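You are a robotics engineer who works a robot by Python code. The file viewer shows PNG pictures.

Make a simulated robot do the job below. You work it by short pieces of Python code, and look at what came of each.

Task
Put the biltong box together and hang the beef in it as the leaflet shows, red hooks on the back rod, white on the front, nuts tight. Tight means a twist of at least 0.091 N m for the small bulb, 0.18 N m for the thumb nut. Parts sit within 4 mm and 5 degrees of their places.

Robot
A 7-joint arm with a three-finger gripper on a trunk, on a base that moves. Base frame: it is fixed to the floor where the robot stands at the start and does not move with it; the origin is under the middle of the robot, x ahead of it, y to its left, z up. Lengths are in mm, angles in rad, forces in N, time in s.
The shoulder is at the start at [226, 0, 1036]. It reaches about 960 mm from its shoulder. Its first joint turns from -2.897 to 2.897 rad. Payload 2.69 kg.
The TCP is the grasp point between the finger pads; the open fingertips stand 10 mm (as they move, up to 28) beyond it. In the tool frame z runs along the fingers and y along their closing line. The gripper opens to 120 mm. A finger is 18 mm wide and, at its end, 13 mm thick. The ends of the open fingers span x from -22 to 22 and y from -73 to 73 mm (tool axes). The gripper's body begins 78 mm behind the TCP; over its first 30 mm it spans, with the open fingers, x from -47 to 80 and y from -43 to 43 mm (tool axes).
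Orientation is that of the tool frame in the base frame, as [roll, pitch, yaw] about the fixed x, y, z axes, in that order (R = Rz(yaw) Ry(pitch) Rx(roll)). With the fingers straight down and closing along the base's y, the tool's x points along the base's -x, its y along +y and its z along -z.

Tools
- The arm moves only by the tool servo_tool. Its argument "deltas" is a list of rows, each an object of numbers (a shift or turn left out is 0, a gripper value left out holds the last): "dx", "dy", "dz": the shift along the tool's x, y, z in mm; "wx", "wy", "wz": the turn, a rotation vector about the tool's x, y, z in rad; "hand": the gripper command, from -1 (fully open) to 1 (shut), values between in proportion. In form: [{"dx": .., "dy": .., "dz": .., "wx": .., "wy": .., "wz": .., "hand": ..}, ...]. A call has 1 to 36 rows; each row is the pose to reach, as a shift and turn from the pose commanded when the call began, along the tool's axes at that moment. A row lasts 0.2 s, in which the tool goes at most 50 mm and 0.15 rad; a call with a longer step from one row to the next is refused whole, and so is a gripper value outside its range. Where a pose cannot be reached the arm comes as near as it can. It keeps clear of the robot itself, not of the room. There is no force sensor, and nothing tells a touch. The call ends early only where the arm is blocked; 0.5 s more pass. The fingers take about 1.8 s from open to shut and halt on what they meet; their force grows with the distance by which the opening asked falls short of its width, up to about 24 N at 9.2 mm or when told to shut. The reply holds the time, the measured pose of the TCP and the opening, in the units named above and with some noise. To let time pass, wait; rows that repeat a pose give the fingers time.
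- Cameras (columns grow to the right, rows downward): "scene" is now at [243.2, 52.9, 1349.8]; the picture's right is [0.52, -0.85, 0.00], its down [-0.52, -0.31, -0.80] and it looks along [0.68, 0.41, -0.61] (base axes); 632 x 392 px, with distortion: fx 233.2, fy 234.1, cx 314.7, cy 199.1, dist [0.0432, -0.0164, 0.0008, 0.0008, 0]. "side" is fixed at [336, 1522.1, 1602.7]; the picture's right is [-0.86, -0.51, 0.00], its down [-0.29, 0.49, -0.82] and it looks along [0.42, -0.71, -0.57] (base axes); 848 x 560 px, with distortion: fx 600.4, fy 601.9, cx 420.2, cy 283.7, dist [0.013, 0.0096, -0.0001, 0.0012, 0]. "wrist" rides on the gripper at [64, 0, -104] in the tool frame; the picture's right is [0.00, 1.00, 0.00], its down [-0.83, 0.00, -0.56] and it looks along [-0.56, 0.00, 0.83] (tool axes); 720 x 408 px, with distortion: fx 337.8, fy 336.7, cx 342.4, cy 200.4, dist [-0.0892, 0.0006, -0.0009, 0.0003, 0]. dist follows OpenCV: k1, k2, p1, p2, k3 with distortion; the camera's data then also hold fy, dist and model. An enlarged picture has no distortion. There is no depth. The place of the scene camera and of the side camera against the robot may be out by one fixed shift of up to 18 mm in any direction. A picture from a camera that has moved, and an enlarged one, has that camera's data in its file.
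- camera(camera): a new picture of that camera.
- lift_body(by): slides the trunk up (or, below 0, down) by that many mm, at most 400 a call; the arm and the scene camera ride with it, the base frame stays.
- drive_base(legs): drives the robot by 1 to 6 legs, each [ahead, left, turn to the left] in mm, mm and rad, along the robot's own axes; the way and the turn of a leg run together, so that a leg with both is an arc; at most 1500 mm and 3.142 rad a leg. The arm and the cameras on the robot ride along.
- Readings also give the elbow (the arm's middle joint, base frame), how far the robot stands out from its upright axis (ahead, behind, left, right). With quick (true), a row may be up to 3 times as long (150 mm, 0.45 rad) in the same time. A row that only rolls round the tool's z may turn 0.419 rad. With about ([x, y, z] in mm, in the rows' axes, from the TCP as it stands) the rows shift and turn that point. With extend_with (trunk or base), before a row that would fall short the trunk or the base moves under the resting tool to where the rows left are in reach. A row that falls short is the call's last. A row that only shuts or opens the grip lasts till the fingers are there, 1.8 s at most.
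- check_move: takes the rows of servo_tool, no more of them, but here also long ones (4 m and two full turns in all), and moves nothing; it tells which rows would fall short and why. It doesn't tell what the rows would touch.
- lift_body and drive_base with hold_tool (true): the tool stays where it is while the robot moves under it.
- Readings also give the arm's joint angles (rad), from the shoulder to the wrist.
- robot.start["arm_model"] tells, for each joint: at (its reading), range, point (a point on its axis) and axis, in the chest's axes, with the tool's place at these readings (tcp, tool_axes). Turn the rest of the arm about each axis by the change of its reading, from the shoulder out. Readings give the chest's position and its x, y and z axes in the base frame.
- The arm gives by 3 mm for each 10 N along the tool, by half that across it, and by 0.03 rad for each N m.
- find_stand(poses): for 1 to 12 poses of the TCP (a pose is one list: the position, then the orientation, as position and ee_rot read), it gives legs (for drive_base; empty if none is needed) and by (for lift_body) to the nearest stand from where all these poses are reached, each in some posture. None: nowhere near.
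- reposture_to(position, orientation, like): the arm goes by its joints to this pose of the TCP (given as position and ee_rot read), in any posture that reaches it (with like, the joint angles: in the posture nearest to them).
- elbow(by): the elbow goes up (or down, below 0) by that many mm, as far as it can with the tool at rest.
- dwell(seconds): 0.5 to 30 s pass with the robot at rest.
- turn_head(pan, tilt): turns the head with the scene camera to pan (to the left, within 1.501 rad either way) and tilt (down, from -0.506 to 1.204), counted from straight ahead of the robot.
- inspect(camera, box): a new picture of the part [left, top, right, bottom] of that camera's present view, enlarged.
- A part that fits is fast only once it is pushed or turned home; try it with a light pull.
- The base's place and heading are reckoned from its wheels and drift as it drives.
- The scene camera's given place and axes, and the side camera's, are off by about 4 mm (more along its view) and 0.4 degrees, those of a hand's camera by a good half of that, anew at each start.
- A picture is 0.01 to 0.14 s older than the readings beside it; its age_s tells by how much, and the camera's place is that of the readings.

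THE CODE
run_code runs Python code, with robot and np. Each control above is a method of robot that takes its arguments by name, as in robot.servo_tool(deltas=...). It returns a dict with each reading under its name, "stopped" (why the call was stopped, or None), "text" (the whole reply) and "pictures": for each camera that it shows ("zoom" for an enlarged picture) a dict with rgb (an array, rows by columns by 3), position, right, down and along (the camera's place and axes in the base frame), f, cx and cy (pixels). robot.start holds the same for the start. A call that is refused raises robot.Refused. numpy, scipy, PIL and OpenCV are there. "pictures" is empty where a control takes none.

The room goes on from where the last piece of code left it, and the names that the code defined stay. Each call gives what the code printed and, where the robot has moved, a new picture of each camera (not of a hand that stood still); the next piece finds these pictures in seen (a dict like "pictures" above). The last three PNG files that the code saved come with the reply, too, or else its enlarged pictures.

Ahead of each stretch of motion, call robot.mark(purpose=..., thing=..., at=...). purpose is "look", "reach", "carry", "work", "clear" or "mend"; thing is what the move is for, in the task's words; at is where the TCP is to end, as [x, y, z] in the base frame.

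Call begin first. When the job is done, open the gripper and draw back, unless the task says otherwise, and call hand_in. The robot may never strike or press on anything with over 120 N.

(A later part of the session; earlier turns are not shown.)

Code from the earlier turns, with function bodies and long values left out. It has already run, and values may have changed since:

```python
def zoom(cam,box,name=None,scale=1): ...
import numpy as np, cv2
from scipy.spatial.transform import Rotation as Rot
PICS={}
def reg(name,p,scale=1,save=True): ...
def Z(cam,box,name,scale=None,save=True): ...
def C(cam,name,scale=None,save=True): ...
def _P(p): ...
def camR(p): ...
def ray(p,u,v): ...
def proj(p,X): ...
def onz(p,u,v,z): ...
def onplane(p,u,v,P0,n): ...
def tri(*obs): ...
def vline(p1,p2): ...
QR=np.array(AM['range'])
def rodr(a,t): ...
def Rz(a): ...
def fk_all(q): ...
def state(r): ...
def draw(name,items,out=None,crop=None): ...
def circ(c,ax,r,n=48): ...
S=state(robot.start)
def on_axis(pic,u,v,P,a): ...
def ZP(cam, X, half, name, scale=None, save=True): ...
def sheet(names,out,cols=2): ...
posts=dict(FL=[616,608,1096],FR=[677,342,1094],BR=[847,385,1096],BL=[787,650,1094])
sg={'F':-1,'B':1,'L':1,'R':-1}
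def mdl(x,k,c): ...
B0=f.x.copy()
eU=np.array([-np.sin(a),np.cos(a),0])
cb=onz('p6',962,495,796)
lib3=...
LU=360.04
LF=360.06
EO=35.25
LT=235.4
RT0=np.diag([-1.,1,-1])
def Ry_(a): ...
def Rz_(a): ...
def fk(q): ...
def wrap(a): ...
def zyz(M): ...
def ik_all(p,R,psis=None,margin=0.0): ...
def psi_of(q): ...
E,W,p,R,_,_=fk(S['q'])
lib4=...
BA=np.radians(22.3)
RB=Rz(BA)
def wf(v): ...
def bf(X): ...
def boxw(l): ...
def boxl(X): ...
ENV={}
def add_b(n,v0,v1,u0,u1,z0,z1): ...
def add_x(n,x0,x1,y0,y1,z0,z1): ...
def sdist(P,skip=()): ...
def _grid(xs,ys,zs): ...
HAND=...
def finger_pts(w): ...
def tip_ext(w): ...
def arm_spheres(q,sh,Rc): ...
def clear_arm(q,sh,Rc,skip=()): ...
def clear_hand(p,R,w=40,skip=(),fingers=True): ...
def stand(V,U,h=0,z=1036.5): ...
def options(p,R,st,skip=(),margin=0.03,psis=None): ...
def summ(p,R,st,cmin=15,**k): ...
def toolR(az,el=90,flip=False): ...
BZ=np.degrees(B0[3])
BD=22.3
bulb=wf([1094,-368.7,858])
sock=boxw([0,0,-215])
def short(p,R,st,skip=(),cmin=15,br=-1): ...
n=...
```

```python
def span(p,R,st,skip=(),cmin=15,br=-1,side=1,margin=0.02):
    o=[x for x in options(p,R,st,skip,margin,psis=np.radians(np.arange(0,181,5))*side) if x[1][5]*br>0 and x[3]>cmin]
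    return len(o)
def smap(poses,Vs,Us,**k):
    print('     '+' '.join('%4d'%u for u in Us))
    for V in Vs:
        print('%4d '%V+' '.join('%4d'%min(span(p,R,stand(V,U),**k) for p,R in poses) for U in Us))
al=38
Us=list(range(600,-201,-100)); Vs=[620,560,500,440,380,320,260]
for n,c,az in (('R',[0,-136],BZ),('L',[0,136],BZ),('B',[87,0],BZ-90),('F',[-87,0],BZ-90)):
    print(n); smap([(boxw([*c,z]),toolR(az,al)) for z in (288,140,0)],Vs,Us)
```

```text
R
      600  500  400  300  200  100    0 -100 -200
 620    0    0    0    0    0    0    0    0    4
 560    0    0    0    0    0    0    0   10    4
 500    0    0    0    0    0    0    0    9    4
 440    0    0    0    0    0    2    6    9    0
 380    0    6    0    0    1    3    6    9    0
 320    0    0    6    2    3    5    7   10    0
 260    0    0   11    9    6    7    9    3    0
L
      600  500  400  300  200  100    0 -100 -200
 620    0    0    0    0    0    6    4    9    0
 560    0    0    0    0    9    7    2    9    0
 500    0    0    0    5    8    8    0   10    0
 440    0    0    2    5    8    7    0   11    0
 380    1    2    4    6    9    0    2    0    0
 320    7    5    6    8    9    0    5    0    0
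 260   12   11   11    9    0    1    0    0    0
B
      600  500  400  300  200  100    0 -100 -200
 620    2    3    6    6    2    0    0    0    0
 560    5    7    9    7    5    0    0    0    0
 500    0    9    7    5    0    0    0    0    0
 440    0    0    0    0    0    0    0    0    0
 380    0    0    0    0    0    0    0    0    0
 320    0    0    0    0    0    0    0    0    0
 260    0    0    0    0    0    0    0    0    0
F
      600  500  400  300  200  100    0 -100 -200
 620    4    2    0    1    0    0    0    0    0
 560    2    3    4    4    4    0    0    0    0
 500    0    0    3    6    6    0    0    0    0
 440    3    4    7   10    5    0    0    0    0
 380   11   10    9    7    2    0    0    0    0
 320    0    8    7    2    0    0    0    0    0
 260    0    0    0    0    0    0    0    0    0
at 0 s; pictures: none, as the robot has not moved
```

```python
Us=[150,100,50,0,-50,-100,-150,-200,-250]; Vs=[670,650,630,600,570]
def tilted(R,c,tilt,yaw):
    # lean the top towards the robot by tilt, and swing the wrist to the robot by yaw (deg)
    Rt=rodr(eU,-np.radians(tilt)); foot=np.array([c[0],c[1],796.]); s=np.sign((-R[:,2])@eU)
    return foot+Rt@(c-foot),Rz(s*np.radians(yaw))@Rt@R
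def rng(p,R,st,br,skip=(),cmin=12):
    o=[x for x in options(p,R,st,skip,0.02,psis=np.radians(np.arange(-90,181,10))) if x[1][5]*br>0 and x[3]>cmin]
    ok=sorted(set(int(round(np.degrees(x[0]))) for x in o)); runs=[]
    for a in ok:
        if runs and a-runs[-1][1]<=10: runs[-1][1]=a
        else: runs.append([a,a])
    return ','.join('%d:%d'%tuple(r) for r in runs) or '.'
for n,c,azs,tl in (('s1',[1249,-109,1075],(-90,90),0),('s2',[1250,-297,1075],(-90,),0),('gr',[1326,-203,1075],(-90,90),3.5),('cl',[1277,-203,1075],(-90,90),0)):
  for az in azs:
    p,R=tilted(toolR(BD+az,38),wf(c),tl,tl)
    print(n,az,'hand',clear_hand(p,R,25,skip=(n,),fingers=False))
    for V in Vs:
        print(V,' | '.join(f'{U} '+rng(p,R,stand(V,U),-1)+' +'+rng(p,R,stand(V,U),1) for U in (50,-50,-120,-200)))
```

```text
s1 -90 hand (np.float64(52.18435371695945), 'hand/clear')
670 50 . +. | -50 . +. | -120 . +. | -200 . +50:60
650 50 . +. | -50 . +. | -120 . +. | -200 . +50:50
630 50 . +. | -50 . +. | -120 . +50:50 | -200 30:30 +30:40
600 50 . +. | -50 -50:-50 +-50:-50 | -120 -40:-30,30:30 +-40:-30,30:40 | -200 . +.
570 50 . +. | -50 -50:-40 +-50:-40 | -120 . +. | -200 . +.
s1 90 hand (np.float64(15.041786538132964), 'hand/clear')
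670 50 . +. | -50 -90:-80 +-90:-60 | -120 . +-60:-60 | -200 . +.
650 50 . +. | -50 -90:-80 +-90:-50 | -120 -90:-80 +-90:-60 | -200 . +.
630 50 . +. | -50 -90:-80 +-90:-40 | -120 -90:-80 +-90:-50 | -200 . +.
600 50 . +. | -50 -90:-80 +-90:-40 | -120 -90:-80,40:40 +-90:-40,40:40 | -200 50:50 +-60:-50,50:50
570 50 . +. | -50 . +. | -120 . +. | -200 -90:-80,40:60 +-90:-40,40:60
s2 -90 hand (np.float64(15.101614948473284), 'hand/clear')
670 50 . +. | -50 -60:-60 +-60:-60 | -120 -60:-60,160:160 +-60:-60,60:60,160:160 | -200 150:160 +60:60,150:160
650 50 -90:-60 +-90:-60 | -50 -70:-60 +-70:-60 | -120 -60:-60,160:160 +-60:-60,60:60,160:160 | -200 150:160 +60:60,150:160
630 50 -90:-50 +-90:-50 | -50 -70:-60,170:170 +-70:-60,170:170 | -120 -60:-60,160:170 +-60:-60,60:60,160:170 | -200 150:160 +60:60,150:160
600 50 -90:-40 +-90:-40 | -50 -80:-50,180:180 +-80:-50,180:180 | -120 -70:-50,160:170 +-70:-50,50:50,160:170 | -200 -50:-50,140:160 +-50:-50,50:70,140:160
570 50 . +. | -50 -90:-40,170:180 +-90:-40,40:40,170:180 | -120 -80:-30,30:30,150:180 +-80:-30,30:60,150:180 | -200 -70:-40,80:170 +-70:-40,40:170
gr -90 hand (np.float64(13.06356616973525), 'hand/clear')
670 50 . +. | -50 -70:-60 +-70:-60 | -120 -60:-60 +-60:-60,60:60 | -200 -50:-50,160:160 +-50:-50,50:50,160:160
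650 50 . +. | -50 -70:-50 +-70:-50 | -120 -60:-50 +-60:-50,50:50 | -200 -50:-40,160:160 +-50:-40,40:50,160:160
630 50 . +. | -50 -80:-50 +-80:-50 | -120 -70:-40 +-70:-40,40:40 | -200 -60:-40,150:170 +-60:-40,40:50,150:170
600 50 . +. | -50 -90:-40 +-90:-40 | -120 -90:-40,180:180 +-90:-40,180:180 | -200 . +.
570 50 . +. | -50 . +. | -120 . +. | -200 . +.
gr 90 hand (np.float64(13.063566169735246), 'hand/clear')
670 50 . +. | -50 . +. | -120 . +. | -200 . +.
650 50 . +. | -50 . +. | -120 . +. | -200 . +.
630 50 . +. | -50 . +. | -120 . +. | -200 . +.
600 50 . +. | -50 . +. | -120 . +. | -200 . +.
570 50 . +. | -50 . +. | -120 . +. | -200 . +.
cl -90 hand (np.float64(15.021811945209265), 'hand/clear')
670 50 . +. | -50 -60:-60 +-60:-60 | -120 . +60:60 | -200 . +60:60
650 50 . +. | -50 -60:-60 +-60:-60 | -120 . +60:60 | -200 . +50:50
630 50 . +. | -50 -60:-50 +-60:-50 | -120 -50:-50 +-50:-50,50:50 | -200 -40:-40 +-40:-40,40:50
600 50 . +. | -50 -70:-30,30:30 +-70:-30,30:30 | -120 -60:-40 +-60:-40 | -200 . +.
570 50 . +. | -50 . +. | -120 . +. | -200 . +.
cl 90 hand (np.float64(15.021811945209265), 'hand/clear')
670 50 . +. | -50 . +. | -120 . +. | -200 . +.
650 50 . +. | -50 . +. | -120 . +. | -200 . +.
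630 50 . +. | -50 . +. | -120 . +. | -200 . +.
600 50 . +. | -50 . +. | -120 . +. | -200 . +.
570 50 . +. | -50 . +. | -120 . +. | -200 . +.
at 0 s; pictures: none, as the robot has not moved
```

```python
Z('wrist',[380,230,720,400],'w1'); Z('side',[570,340,848,440],'wl'); Z('scene',[430,0,632,330],'wc')
```

```text
at 0 s; pictures: w1.png, wl.png, wc.png
```

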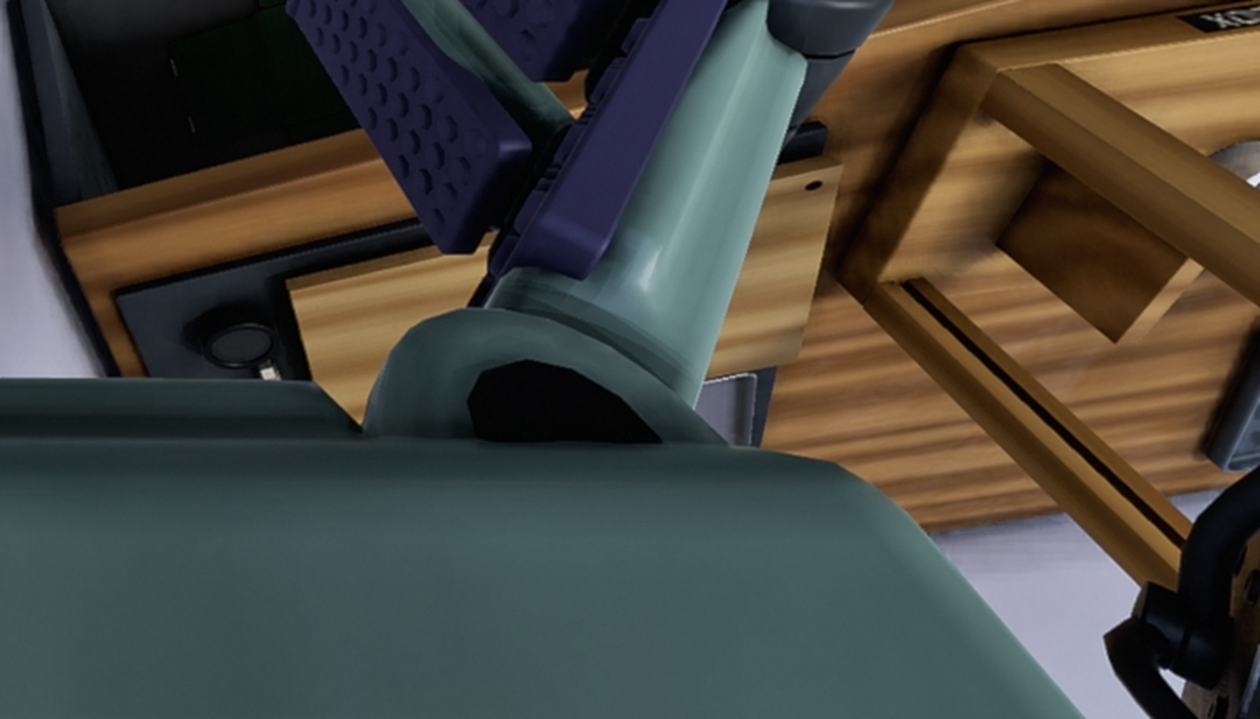

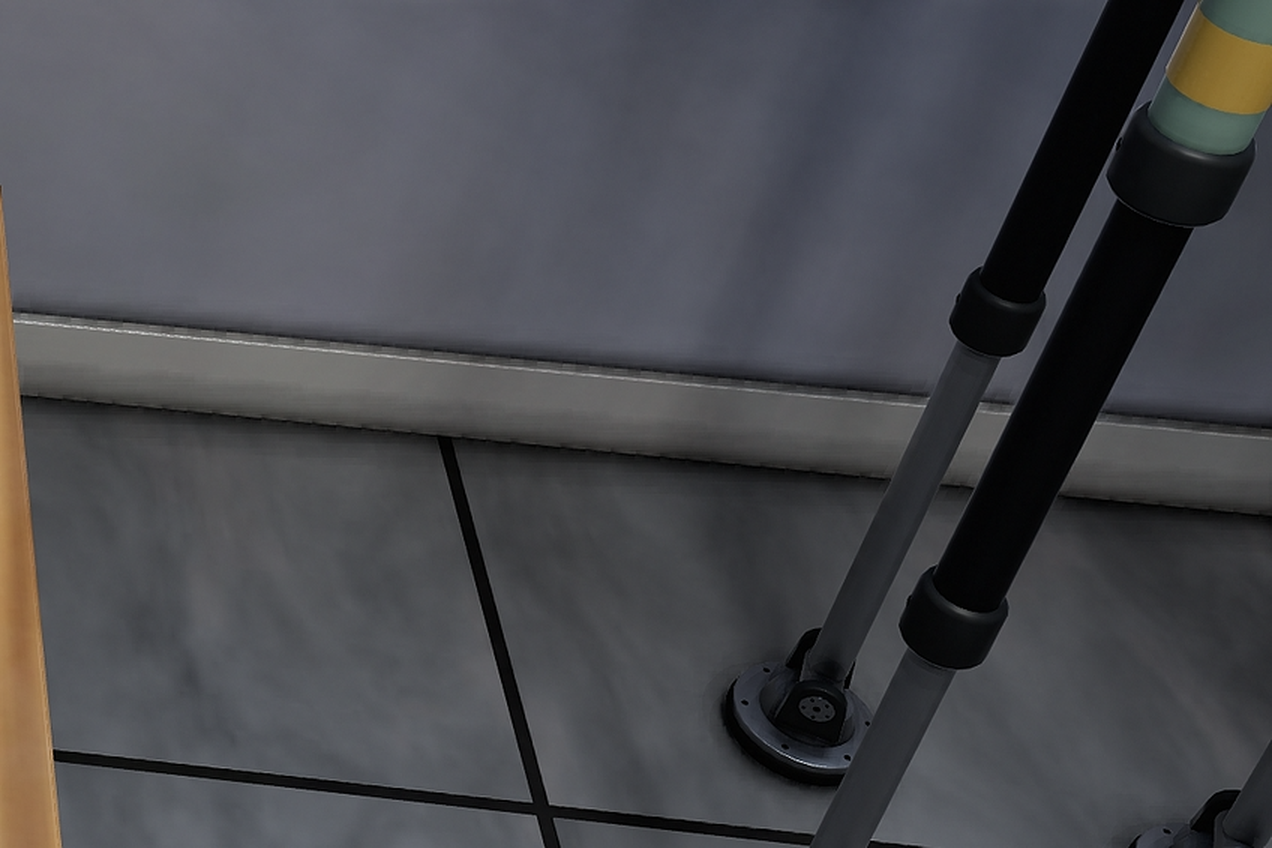

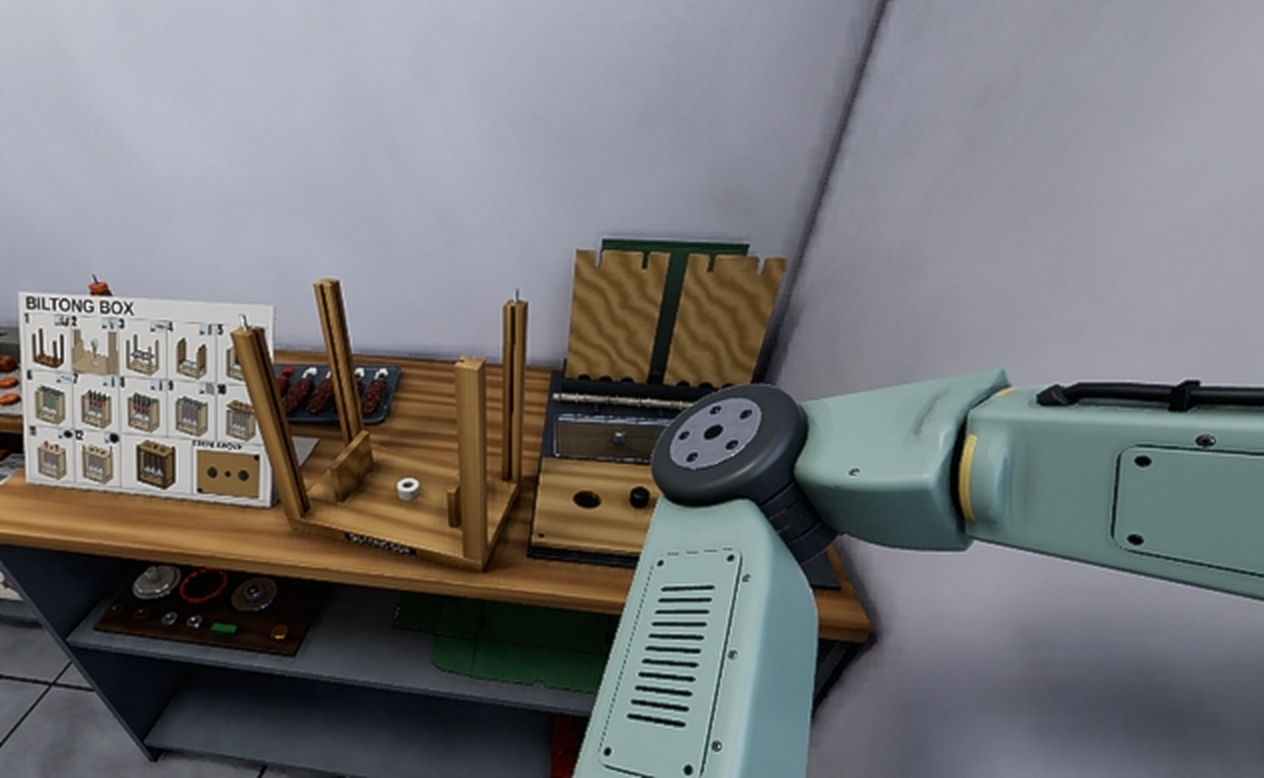

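```python
def miss(pic,u,v,X):
    o,d=ray(pic,u,v); return (o+d*((X-o)@d))-X
print('lid hole',miss('w1',813,185,np.array([753.98,284.87,815.45])), onz('w1',813,185,815.45))
print('sup R front-right bottom',miss('w1',999,243,boxw([-50,-96,-277.5])))
print('sup R back-right top',miss('w1',1116,342,boxw([50,-96,-214.5])), miss('w1',1116,342,boxw([-50,-96,-214.5])))
print('base FR corner top',miss('w1',998,72,boxw([-100,-149,-277.5])))
print('bench corner',bf(onz('w1',62,243,790)),bf(onz('sb',798,238,790)),tri(('w1',62,243),('sb',798,238)))
print('mat corner',bf(onz('w1',116,294,796)),bf(onz('sb',727,235,796)))
print('vent2',bf(onz('w1',240,347,812)),bf(onz('sb',657,246,812)))
print('baseboard foot',[bf(onz('wl',u,v,0)) for u,v in [(25,396),(445,436),(1265,515)]])
print('wrist view of baseboard',[bf(onz('w0',u,v,0)) for u,v in [(560,5),(650,225)]],[bf(onz('w0',u,v,80)) for u,v in [(545,5),(640,230)]])
print('tile line',[bf(onz('wl',u,v,0)) for u,v in [(60,757),(540,809),(447,440)]])
for u,v in [(880,10),(840,130),(800,260)]:
    o,d=ray('wc',u,v); print('corner ray at V=1373',bf(o+d*(1373-bf(o)[0])/bf(d)[0]))
for u,v in [(540,5),(546,90),(551,160)]:
    o,d=ray('s0',u,v); print('side corner ray at U=-470',bf(o+d*(-470-bf(o)[1])/bf(d)[1]),bf(o+d*(-434-bf(o)[1])/bf(d)[1]))
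print(bf(S['p']), bf(S['p']+S['R']@[22,-73,0]),bf(S['p']+S['R']@[-22,-73,0]))
```

```text
lid hole [ 5.03 -8.57 -6.9 ] [751.43 266.29 815.45]
sup R front-right bottom [ 66.54 -32.65  22.26]
sup R back-right top [ 4.57 -5.5  -5.4 ] [ 65.66 -36.03  18.57]
base FR corner top [ 6.56 -7.14 -5.65]
bench corner [ 720.38 -437.52  790.  ] [ 727.04 -429.75  790.  ] (array([ 838.22, -130.23,  785.65]), array([0.18, 0.18]))
mat corner [ 773.49 -418.38  796.  ] [ 784.47 -414.11  796.  ]
vent2 [ 833.85 -355.72  812.  ] [ 840.75 -352.63  812.  ]
baseboard foot [array([ 556.88, -451.15,    0.  ]), array([ 226.35, -455.03,    0.  ]), array([-388.1 , -461.24,    0.  ])]
wrist view of baseboard [array([ 278.01, -441.15,    0.  ]), array([ 722.68, -434.28,   -0.  ])] [array([ 267.11, -457.86,   80.  ]), array([ 692.95, -450.52,   80.  ])]
tile line [array([554.24, -83.71,   0.  ]), array([227.3 , -88.05,   0.  ]), array([ 225.59, -450.62,    0.  ])]
corner ray at V=1373 [1373.   -435.76 1395.17]
corner ray at V=1373 [1373.   -434.12 1245.95]
corner ray at V=1373 [1373.   -437.59 1041.72]
side corner ray at U=-470 [1385.   -470.   1297.28] [1374.78 -434.   1303.56]
side corner ray at U=-470 [1385.24 -470.   1157.3 ] [1375.03 -434.   1166.46]
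side corner ray at U=-470 [1385.33 -470.   1031.12] [1375.11 -434.   1042.87]
[ 315.03 -383.52 1056.5 ] [ 266.88 -442.64 1056.52] [ 307.56 -459.4  1056.57]
at 0 s; pictures: none, as the robot has not moved
```

```python
for i in range(3):
    r=robot.camera(camera='wrist'); p=r['pictures']['wrist']; print(r.keys(),p['position'],p['right']*1000,p['along']*1000)
print(r['text'])
# true frame ~ fixed-camera frame + offset
DELTA=np.array([5.,-8,-6])
def build_env():
    ENV.clear()
    add_b('bench',718,1370,-430,815,700,790); add_b('wallB',1373,1500,-600,2000,0,2500)
    ENV['wallR']=(wf([1100,-435-100,1200]),Rz(BA+np.radians(0.9)),np.array([2000,100,1300.]))
    for k in posts:
        x,y=sg[k[0]]*87,sg[k[1]]*136; add_x('post'+k,x-13,x+13,y-13,y+13,-303,20 if k in('FL','BR') else 0)
    add_x('base',-100,100,-149,149,-303,-277.5); add_x('supL',-50,50,84,96,-278,-214.5); add_x('supR',-50,50,-96,-84,-278,-214.5)
    add_b('s1',1247,1252,-188,-31,796,1075); add_b('s2',1247,1252,-376,-219,796,1075); add_b('clear',1275,1280,-331,-75,796,1075); add_b('green',1323,1328,-331,-75,796,1075)
    add_b('rack',1234,1328,-385,-25,796,830)
    for i,(z0,z1) in enumerate(zip(np.linspace(790,1052,7)[:-1],np.linspace(790,1052,7)[1:])):
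        add_b('leaf%d'%i,833+(z0-790)/262*143,1020 if i==0 else 985,390,820,z0,z1)
build_env()
def sim_legs(base,legs,n=10):
    x,y,h=base; out=[]
    for a,l,t in legs:
        for i in range(n):
            hh=h+t/n/2; x+=(a*np.cos(hh)-l*np.sin(hh))/n; y+=(a*np.sin(hh)+l*np.cos(hh))/n; h+=t/n; out.append((x,y,h))
    return out
def chk_drive(legs,base,q,w,off,skip=()):
    for x,y,h in sim_legs(base,legs,5):
        Rc=Rz(h); sh=Rc@[225.5,0,1036.5]+[x,y,0]+off; L,N,p,R=arm_spheres(q,sh,Rc)
        a=clear_arm(q,sh,Rc,skip); b=clear_hand(p,R,w,skip); print(bf([x,y,0])[:2],round(h,2),'%.0f %s | %.0f %s'%(*a,*b))
chk_drive([[90,0,0.39],[205,-82,0]],(0,0,0),S['q'],120,-DELTA)
```

```text
dict_keys(['stopped', 'text', 'taken', 'pictures']) [ 372.  -234.6 1161. ] [  -3.9 1000.     0.5] [ 556.6    2.6 -830.9]
dict_keys(['stopped', 'text', 'taken', 'pictures']) [ 372.  -234.6 1161. ] [  -3.9 1000.     0.5] [ 556.6    2.6 -830.9]
dict_keys(['stopped', 'text', 'taken', 'pictures']) [ 372.  -234.6 1161. ] [  -3.9 1000.     0.5] [ 556.6    2.6 -830.9]
taken
[16.91 -6.18] 0.08 47 wrist/wallR | 15 finger/wallR
[ 34.24 -11.02] 0.16 69 wrist/wallR | 36 finger/wallR
[ 51.91 -14.49] 0.23 94 elbow/postFR | 60 finger/wallR
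[ 69.78 -16.58] 0.31 55 elbow/postFR | 88 finger/wallR
[ 87.77 -17.26] 0.39 24 elbow/postFR | 120 finger/wallR
[128.78 -33.63] 0.39 -5 elbow/postFR | 103 finger/wallR
[169.8 -50. ] 0.39 -9 elbow/postFR | 86 finger/wallR
[210.81 -66.37] 0.39 -13 upper/postFR | 69 finger/wallR
[251.82 -82.73] 0.39 -6 upper/postFR | 52 finger/wallR
[292.84 -99.1 ] 0.39 19 upper/postFR | 35 finger/wallR
at 0 s; pictures: none, as the robot has not moved
```

```python
E,W,p,R,_,_=fk(S['q'])
for psi,q,m in ik_all(p,R,np.radians(np.arange(40,105,5)),-0.01):
    if q[5]<0 and q[1]>0: print(round(np.degrees(psi)),q,fk(q)[0][2]+1036)
q1=[q for psi,q,m in ik_all(p,R,np.radians([85]),-0.01) if q[5]<0 and q[1]>0][0]
chk_drive([[70,-25,0.3],[232,-70,0.09]],(0,0,0),q1,120,-DELTA)
```

```text
70 [-0.51  2.14  1.04  2.14 -2.32 -1.64 -1.82] 1243.6664099737288
75 [-0.47  2.07  1.02  2.14 -2.28 -1.7  -1.87] 1224.3491026267056
80 [-0.42  2.    1.    2.14 -2.25 -1.76 -1.92] 1204.5744619260124
85 [-0.37  1.94  0.98  2.14 -2.22 -1.82 -1.97] 1184.4929848276352
90 [-0.33  1.88  0.95  2.14 -2.19 -1.88 -2.01] 1164.2575034978206
95 [-0.28  1.82  0.92  2.14 -2.16 -1.94 -2.06] 1144.022022168006
100 [-0.23  1.76  0.89  2.14 -2.14 -2.01 -2.1 ] 1123.940545069629
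[11.35 -9.6 ] 0.06 38 wrist/wallR | 6 finger/wallR
[ 23.25 -18.51] 0.12 49 wrist/wallR | 16 finger/wallR
[ 35.67 -26.68] 0.18 63 wrist/wallR | 29 finger/wallR
[ 48.55 -34.1 ] 0.24 78 wrist/wallR | 43 finger/wallR
[ 61.86 -40.73] 0.3 95 wrist/wallR | 60 finger/wallR
[106.99 -58.4 ] 0.32 71 elbow/postFR | 49 finger/wallR
[152.43 -75.26] 0.34 51 elbow/postFR | 38 finger/wallR
[198.17 -91.29] 0.35 36 upper/postFR | 29 finger/wallR
[ 244.18 -106.5 ] 0.37 22 upper/postFR | 21 finger/wallR
[ 290.47 -120.89] 0.39 22 upper/postFR | 13 finger/wallR
at 0 s; pictures: none, as the robot has not moved
```

```python
lib5=r'''
from scipy.spatial.transform import Slerp
LOG=[]
def upd(r,tag=''):
    global S
    S=state(r); LOG.append((tag,S))
    print('%s t=%.1f stop=%s p=%s w=%.1f q=%s psi=%.0f base=%s chestz=%.0f'%(tag,S['t'],r.get('stopped'),S['p'],S['w'],S['q'],np.degrees(psi_of(S['q'])),np.round(S['base'],3).tolist(),S['c'][2]))
    for k in r:
        if k not in('stopped','text','time_s','position','ee_rot','grip_width','joint angles','elbow','trunk travel left (down, up)','robot x, y, heading','stands out','chest position','chest axes','head pan, tilt','pictures'): print('   ',k,r[k])
    return S
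def leg_to(b0,b1):
    t=b1[2]-b0[2]; d=Rz(-b0[2]-t/2)@np.array([b1[0]-b0[0],b1[1]-b0[1],0]); k=1 if abs(t)<1e-6 else (t/2)/np.sin(t/2)
    return [float(d[0]*k),float(d[1]*k),float(t)]
def hand_of(w): return float(np.clip(1-2*w/120.,-1,1))
'''
open('lib5.py','w').write(lib5); exec(lib5)
tgt=wf([300,-100,0]); l1=[45,0,0.26]; b1=sim_legs((0,0,0),[l1])[-1]; l2=leg_to(b1,(tgt[0],tgt[1],BA)); print(l2)
q1=[q for psi,q,m in ik_all(p,R,np.radians([72]),-0.01) if q[5]<0 and q[1]>0][0]
chk_drive([l1,l2],(0,0,0),q1,120,-DELTA)
robot.mark(purpose='reach',thing='small bulb',at=(wf([1094,-368.7,858])+DELTA).tolist())
r=robot.elbow(by=115); upd(r,'elbow')
```

```text
[261.9847129140796, -71.79576007444383, 0.12920842319473547]
[ 8.41 -3.2 ] 0.05 42 wrist/wallR | 10 finger/wallR
[16.98 -5.95] 0.1 56 wrist/wallR | 24 finger/wallR
[25.68 -8.26] 0.16 72 wrist/wallR | 39 finger/wallR
[ 34.49 -10.11] 0.21 90 wrist/wallR | 55 finger/wallR
[ 43.38 -11.5 ] 0.26 108 wrist/wallR | 73 finger/wallR
[ 93.76 -31.84] 0.29 98 wrist/wallR | 62 finger/wallR
[144.64 -50.88] 0.31 88 wrist/wallR | 53 finger/wallR
[196.   -68.59] 0.34 79 upper/postFR | 45 finger/wallR
[247.8  -84.97] 0.36 54 upper/postFR | 39 finger/wallR
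[ 300.01 -100.  ] 0.39 34 upper/postFR | 34 finger/wallR
elbow t=1.1 stop=None p=[ 436.6 -235.3 1056.4] w=119.9 q=[-0.47  2.09  1.03  2.14 -2.29 -1.68 -1.85] psi=74 base=[2.0, -2.2, -0.003] chestz=1036
at 1 s; pictures: scene, wrist, side
```

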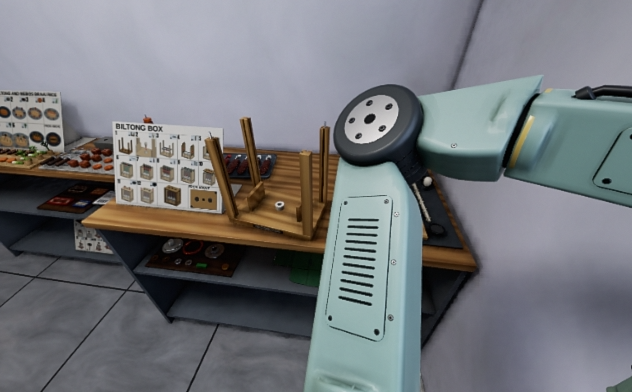

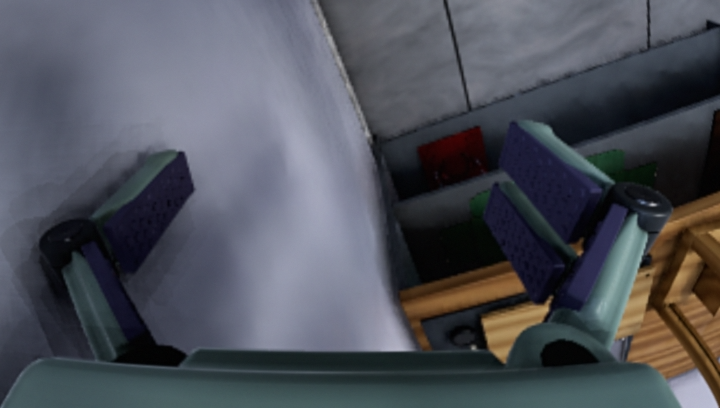

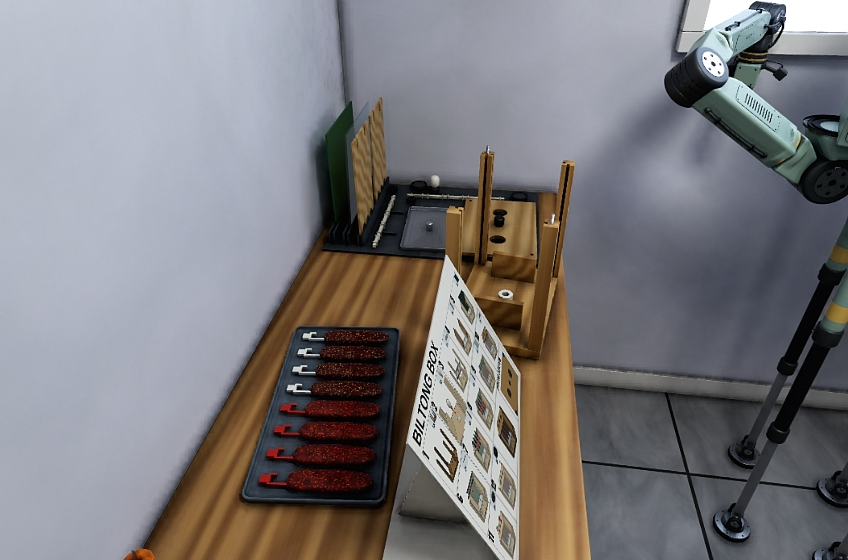

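```python
Z('scene',[410,170,460,245],'q1'); Z('scene',[134,158,172,180],'q2'); Z('scene',[168,160,192,175],'q3')
print(r['chest axes'],r['chest position'],r['ee_rot'],r['joint angles'])
```

```text
[[1.0, 0.0, 0.0003], [0.0, 1.0, 0.0], [-0.0003, 0.0, 1.0]] [125.4, 0.8, 1036.2] [3.141, 0.001, 3.14] [-0.475, 2.087, 1.03, 2.142, -2.293, -1.684, -1.854]
at 1 s; pictures: q1.png, q2.png, q3.png
```

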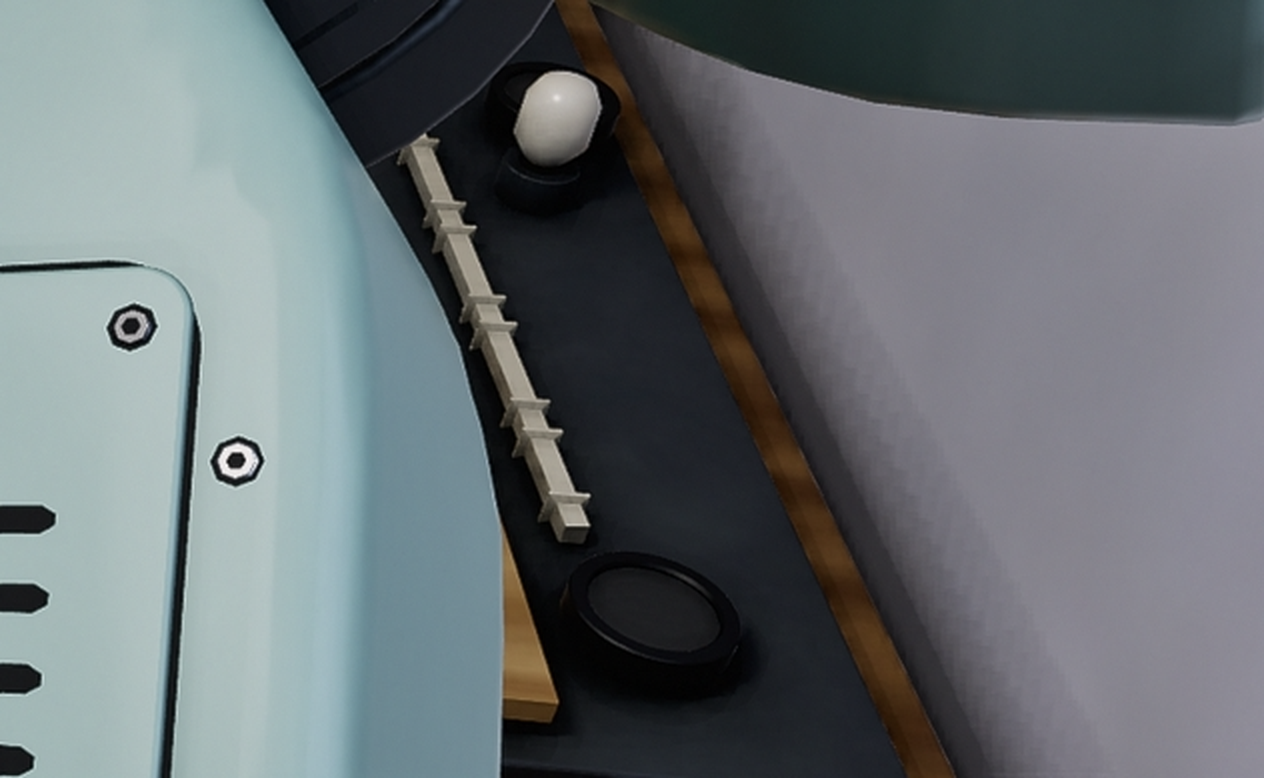

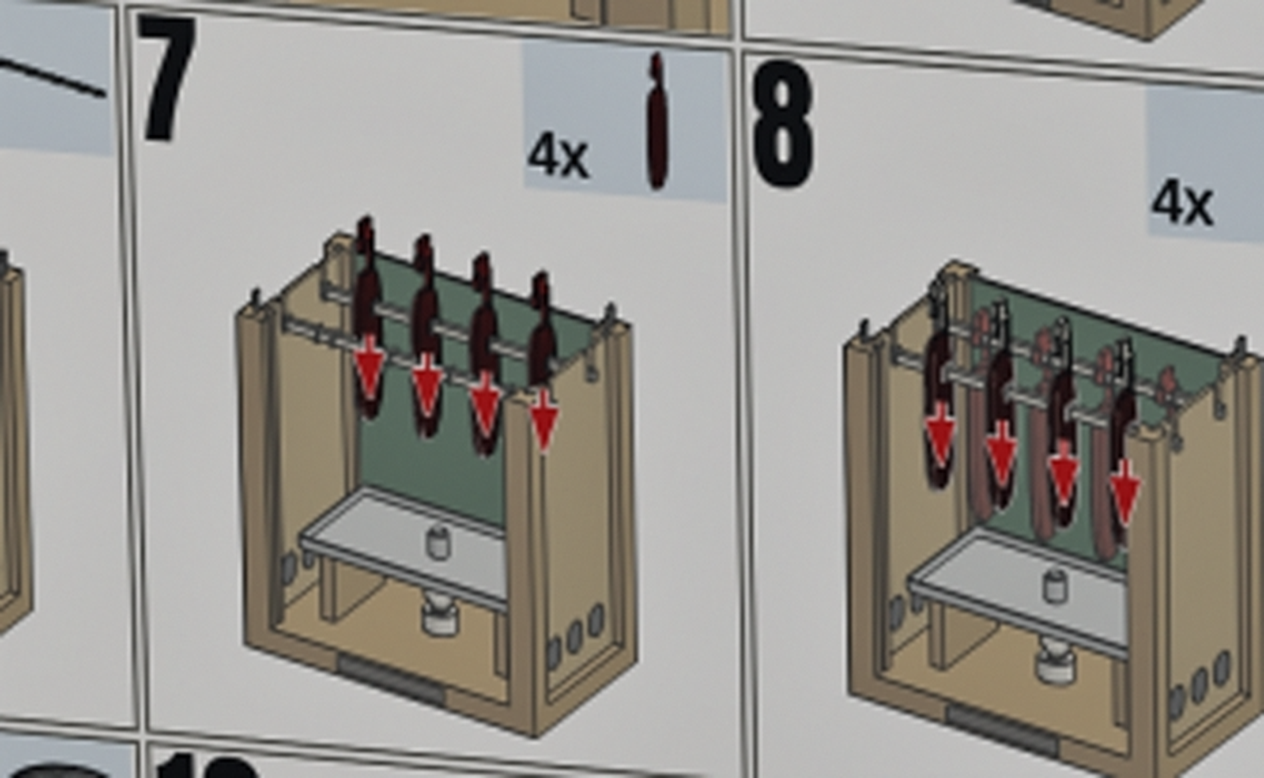

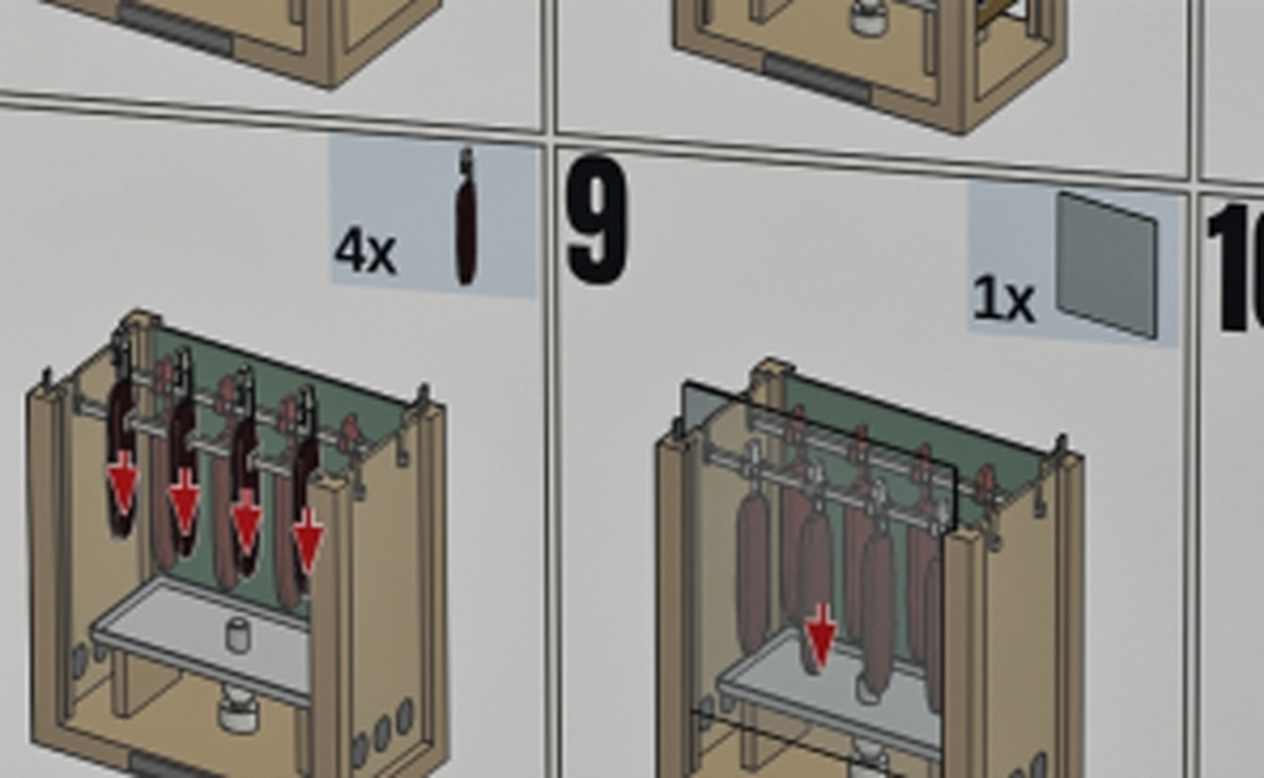

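```python
def state(r):
    Rc=np.array(r['chest axes'],float).T; h=np.arctan2(Rc[1,0],Rc[0,0]); c=np.array(r['chest position'])
    return dict(p=np.array(r['position']),R=Rot.from_euler('xyz',r['ee_rot']).as_matrix(),q=np.array(r['joint angles']),w=r['grip_width'],
      c=c,Rc=Rz(h),h=h,base=np.array(r['robot x, y, heading']),t=r['time_s'],el=np.array(r['elbow']),sh=c+Rz(h)@[100,0,0],head=r['head pan, tilt'],so=r['stands out'])
print('bulb',[bf(x) if len(x)==3 else x for x in tri(('q1',558,118),('p6',965,283))])
print('vent2',[bf(x) if len(x)==3 else x for x in tri(('q1',652,607),('b3',1278,217))])
print('rod2 end',[bf(x) if len(x)==3 else x for x in tri(('q1',575,526),('b3',1141,242))])
r=robot.drive_base(legs=[l1,l2]); upd(r,'drive'); print(r['text'])
```

```text
bulb [array([1093.83, -363.47,  836.28]), array([1.68, 1.68])]
vent2 [array([ 841.14, -343.02,  817.81]), array([1.45, 1.45])]
rod2 end [array([ 884.27, -331.76,  811.01]), array([1.28, 1.28])]
drive t=4.2 stop=None p=[ 806.7  -36.2 1057.1] w=119.9 q=[-0.47  2.08  1.03  2.14 -2.29 -1.68 -1.85] psi=74 base=[308.8, 12.9, 0.395] chestz=1036
time_s: 4.2
position: [806.7, -36.2, 1057.1]
ee_rot: [3.141, 0.0, -2.751]
grip_width: 119.9
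joint angles: [-0.475, 2.084, 1.028, 2.142, -2.292, -1.684, -1.855]
elbow: [745.1, 314.6, 1226.6]
trunk travel left (down, up): [-613.0, 0.0]
robot x, y, heading: [308.8, 12.9, 0.395]
stands out: [586.0, 306.0, 306.0, 317.0]
chest position: [430.7, 65.1, 1036.3]
chest axes: [[0.9254, 0.3791, -0.0003], [-0.3791, 0.9254, 0.0], [0.0003, 0.0001, 1.0]]
head pan, tilt: [0.546, 0.651]
at 4 s; pictures: scene, wrist, side
```

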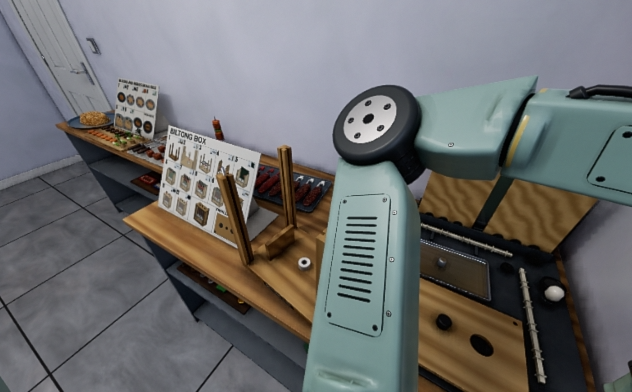

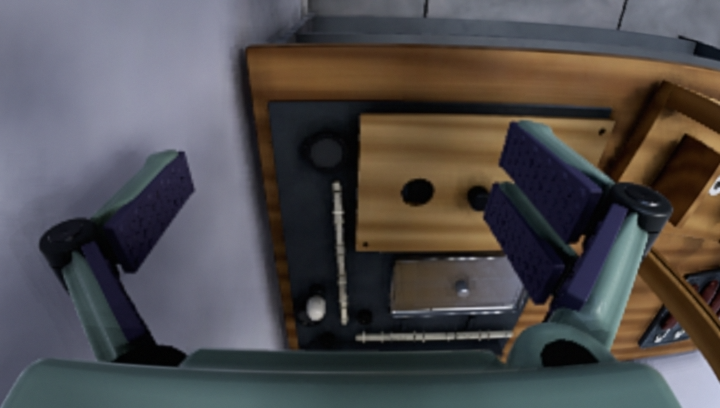

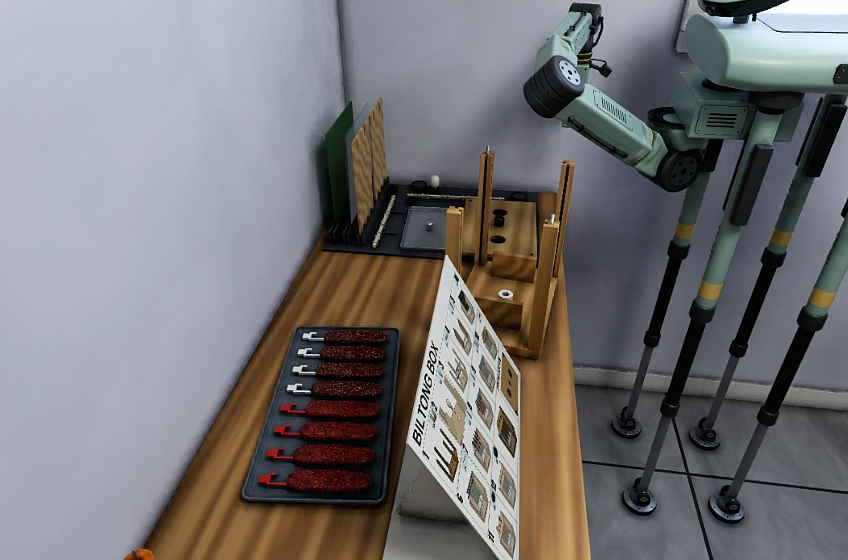

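```python
Z('wrist',[235,30,725-5,305],'w2'); Z('wrist',[290,225,530,360],'w3'); Z('scene',[410,225,600,380],'q4')
```

```text
at 4 s; pictures: w2.png, w3.png, q4.png
```

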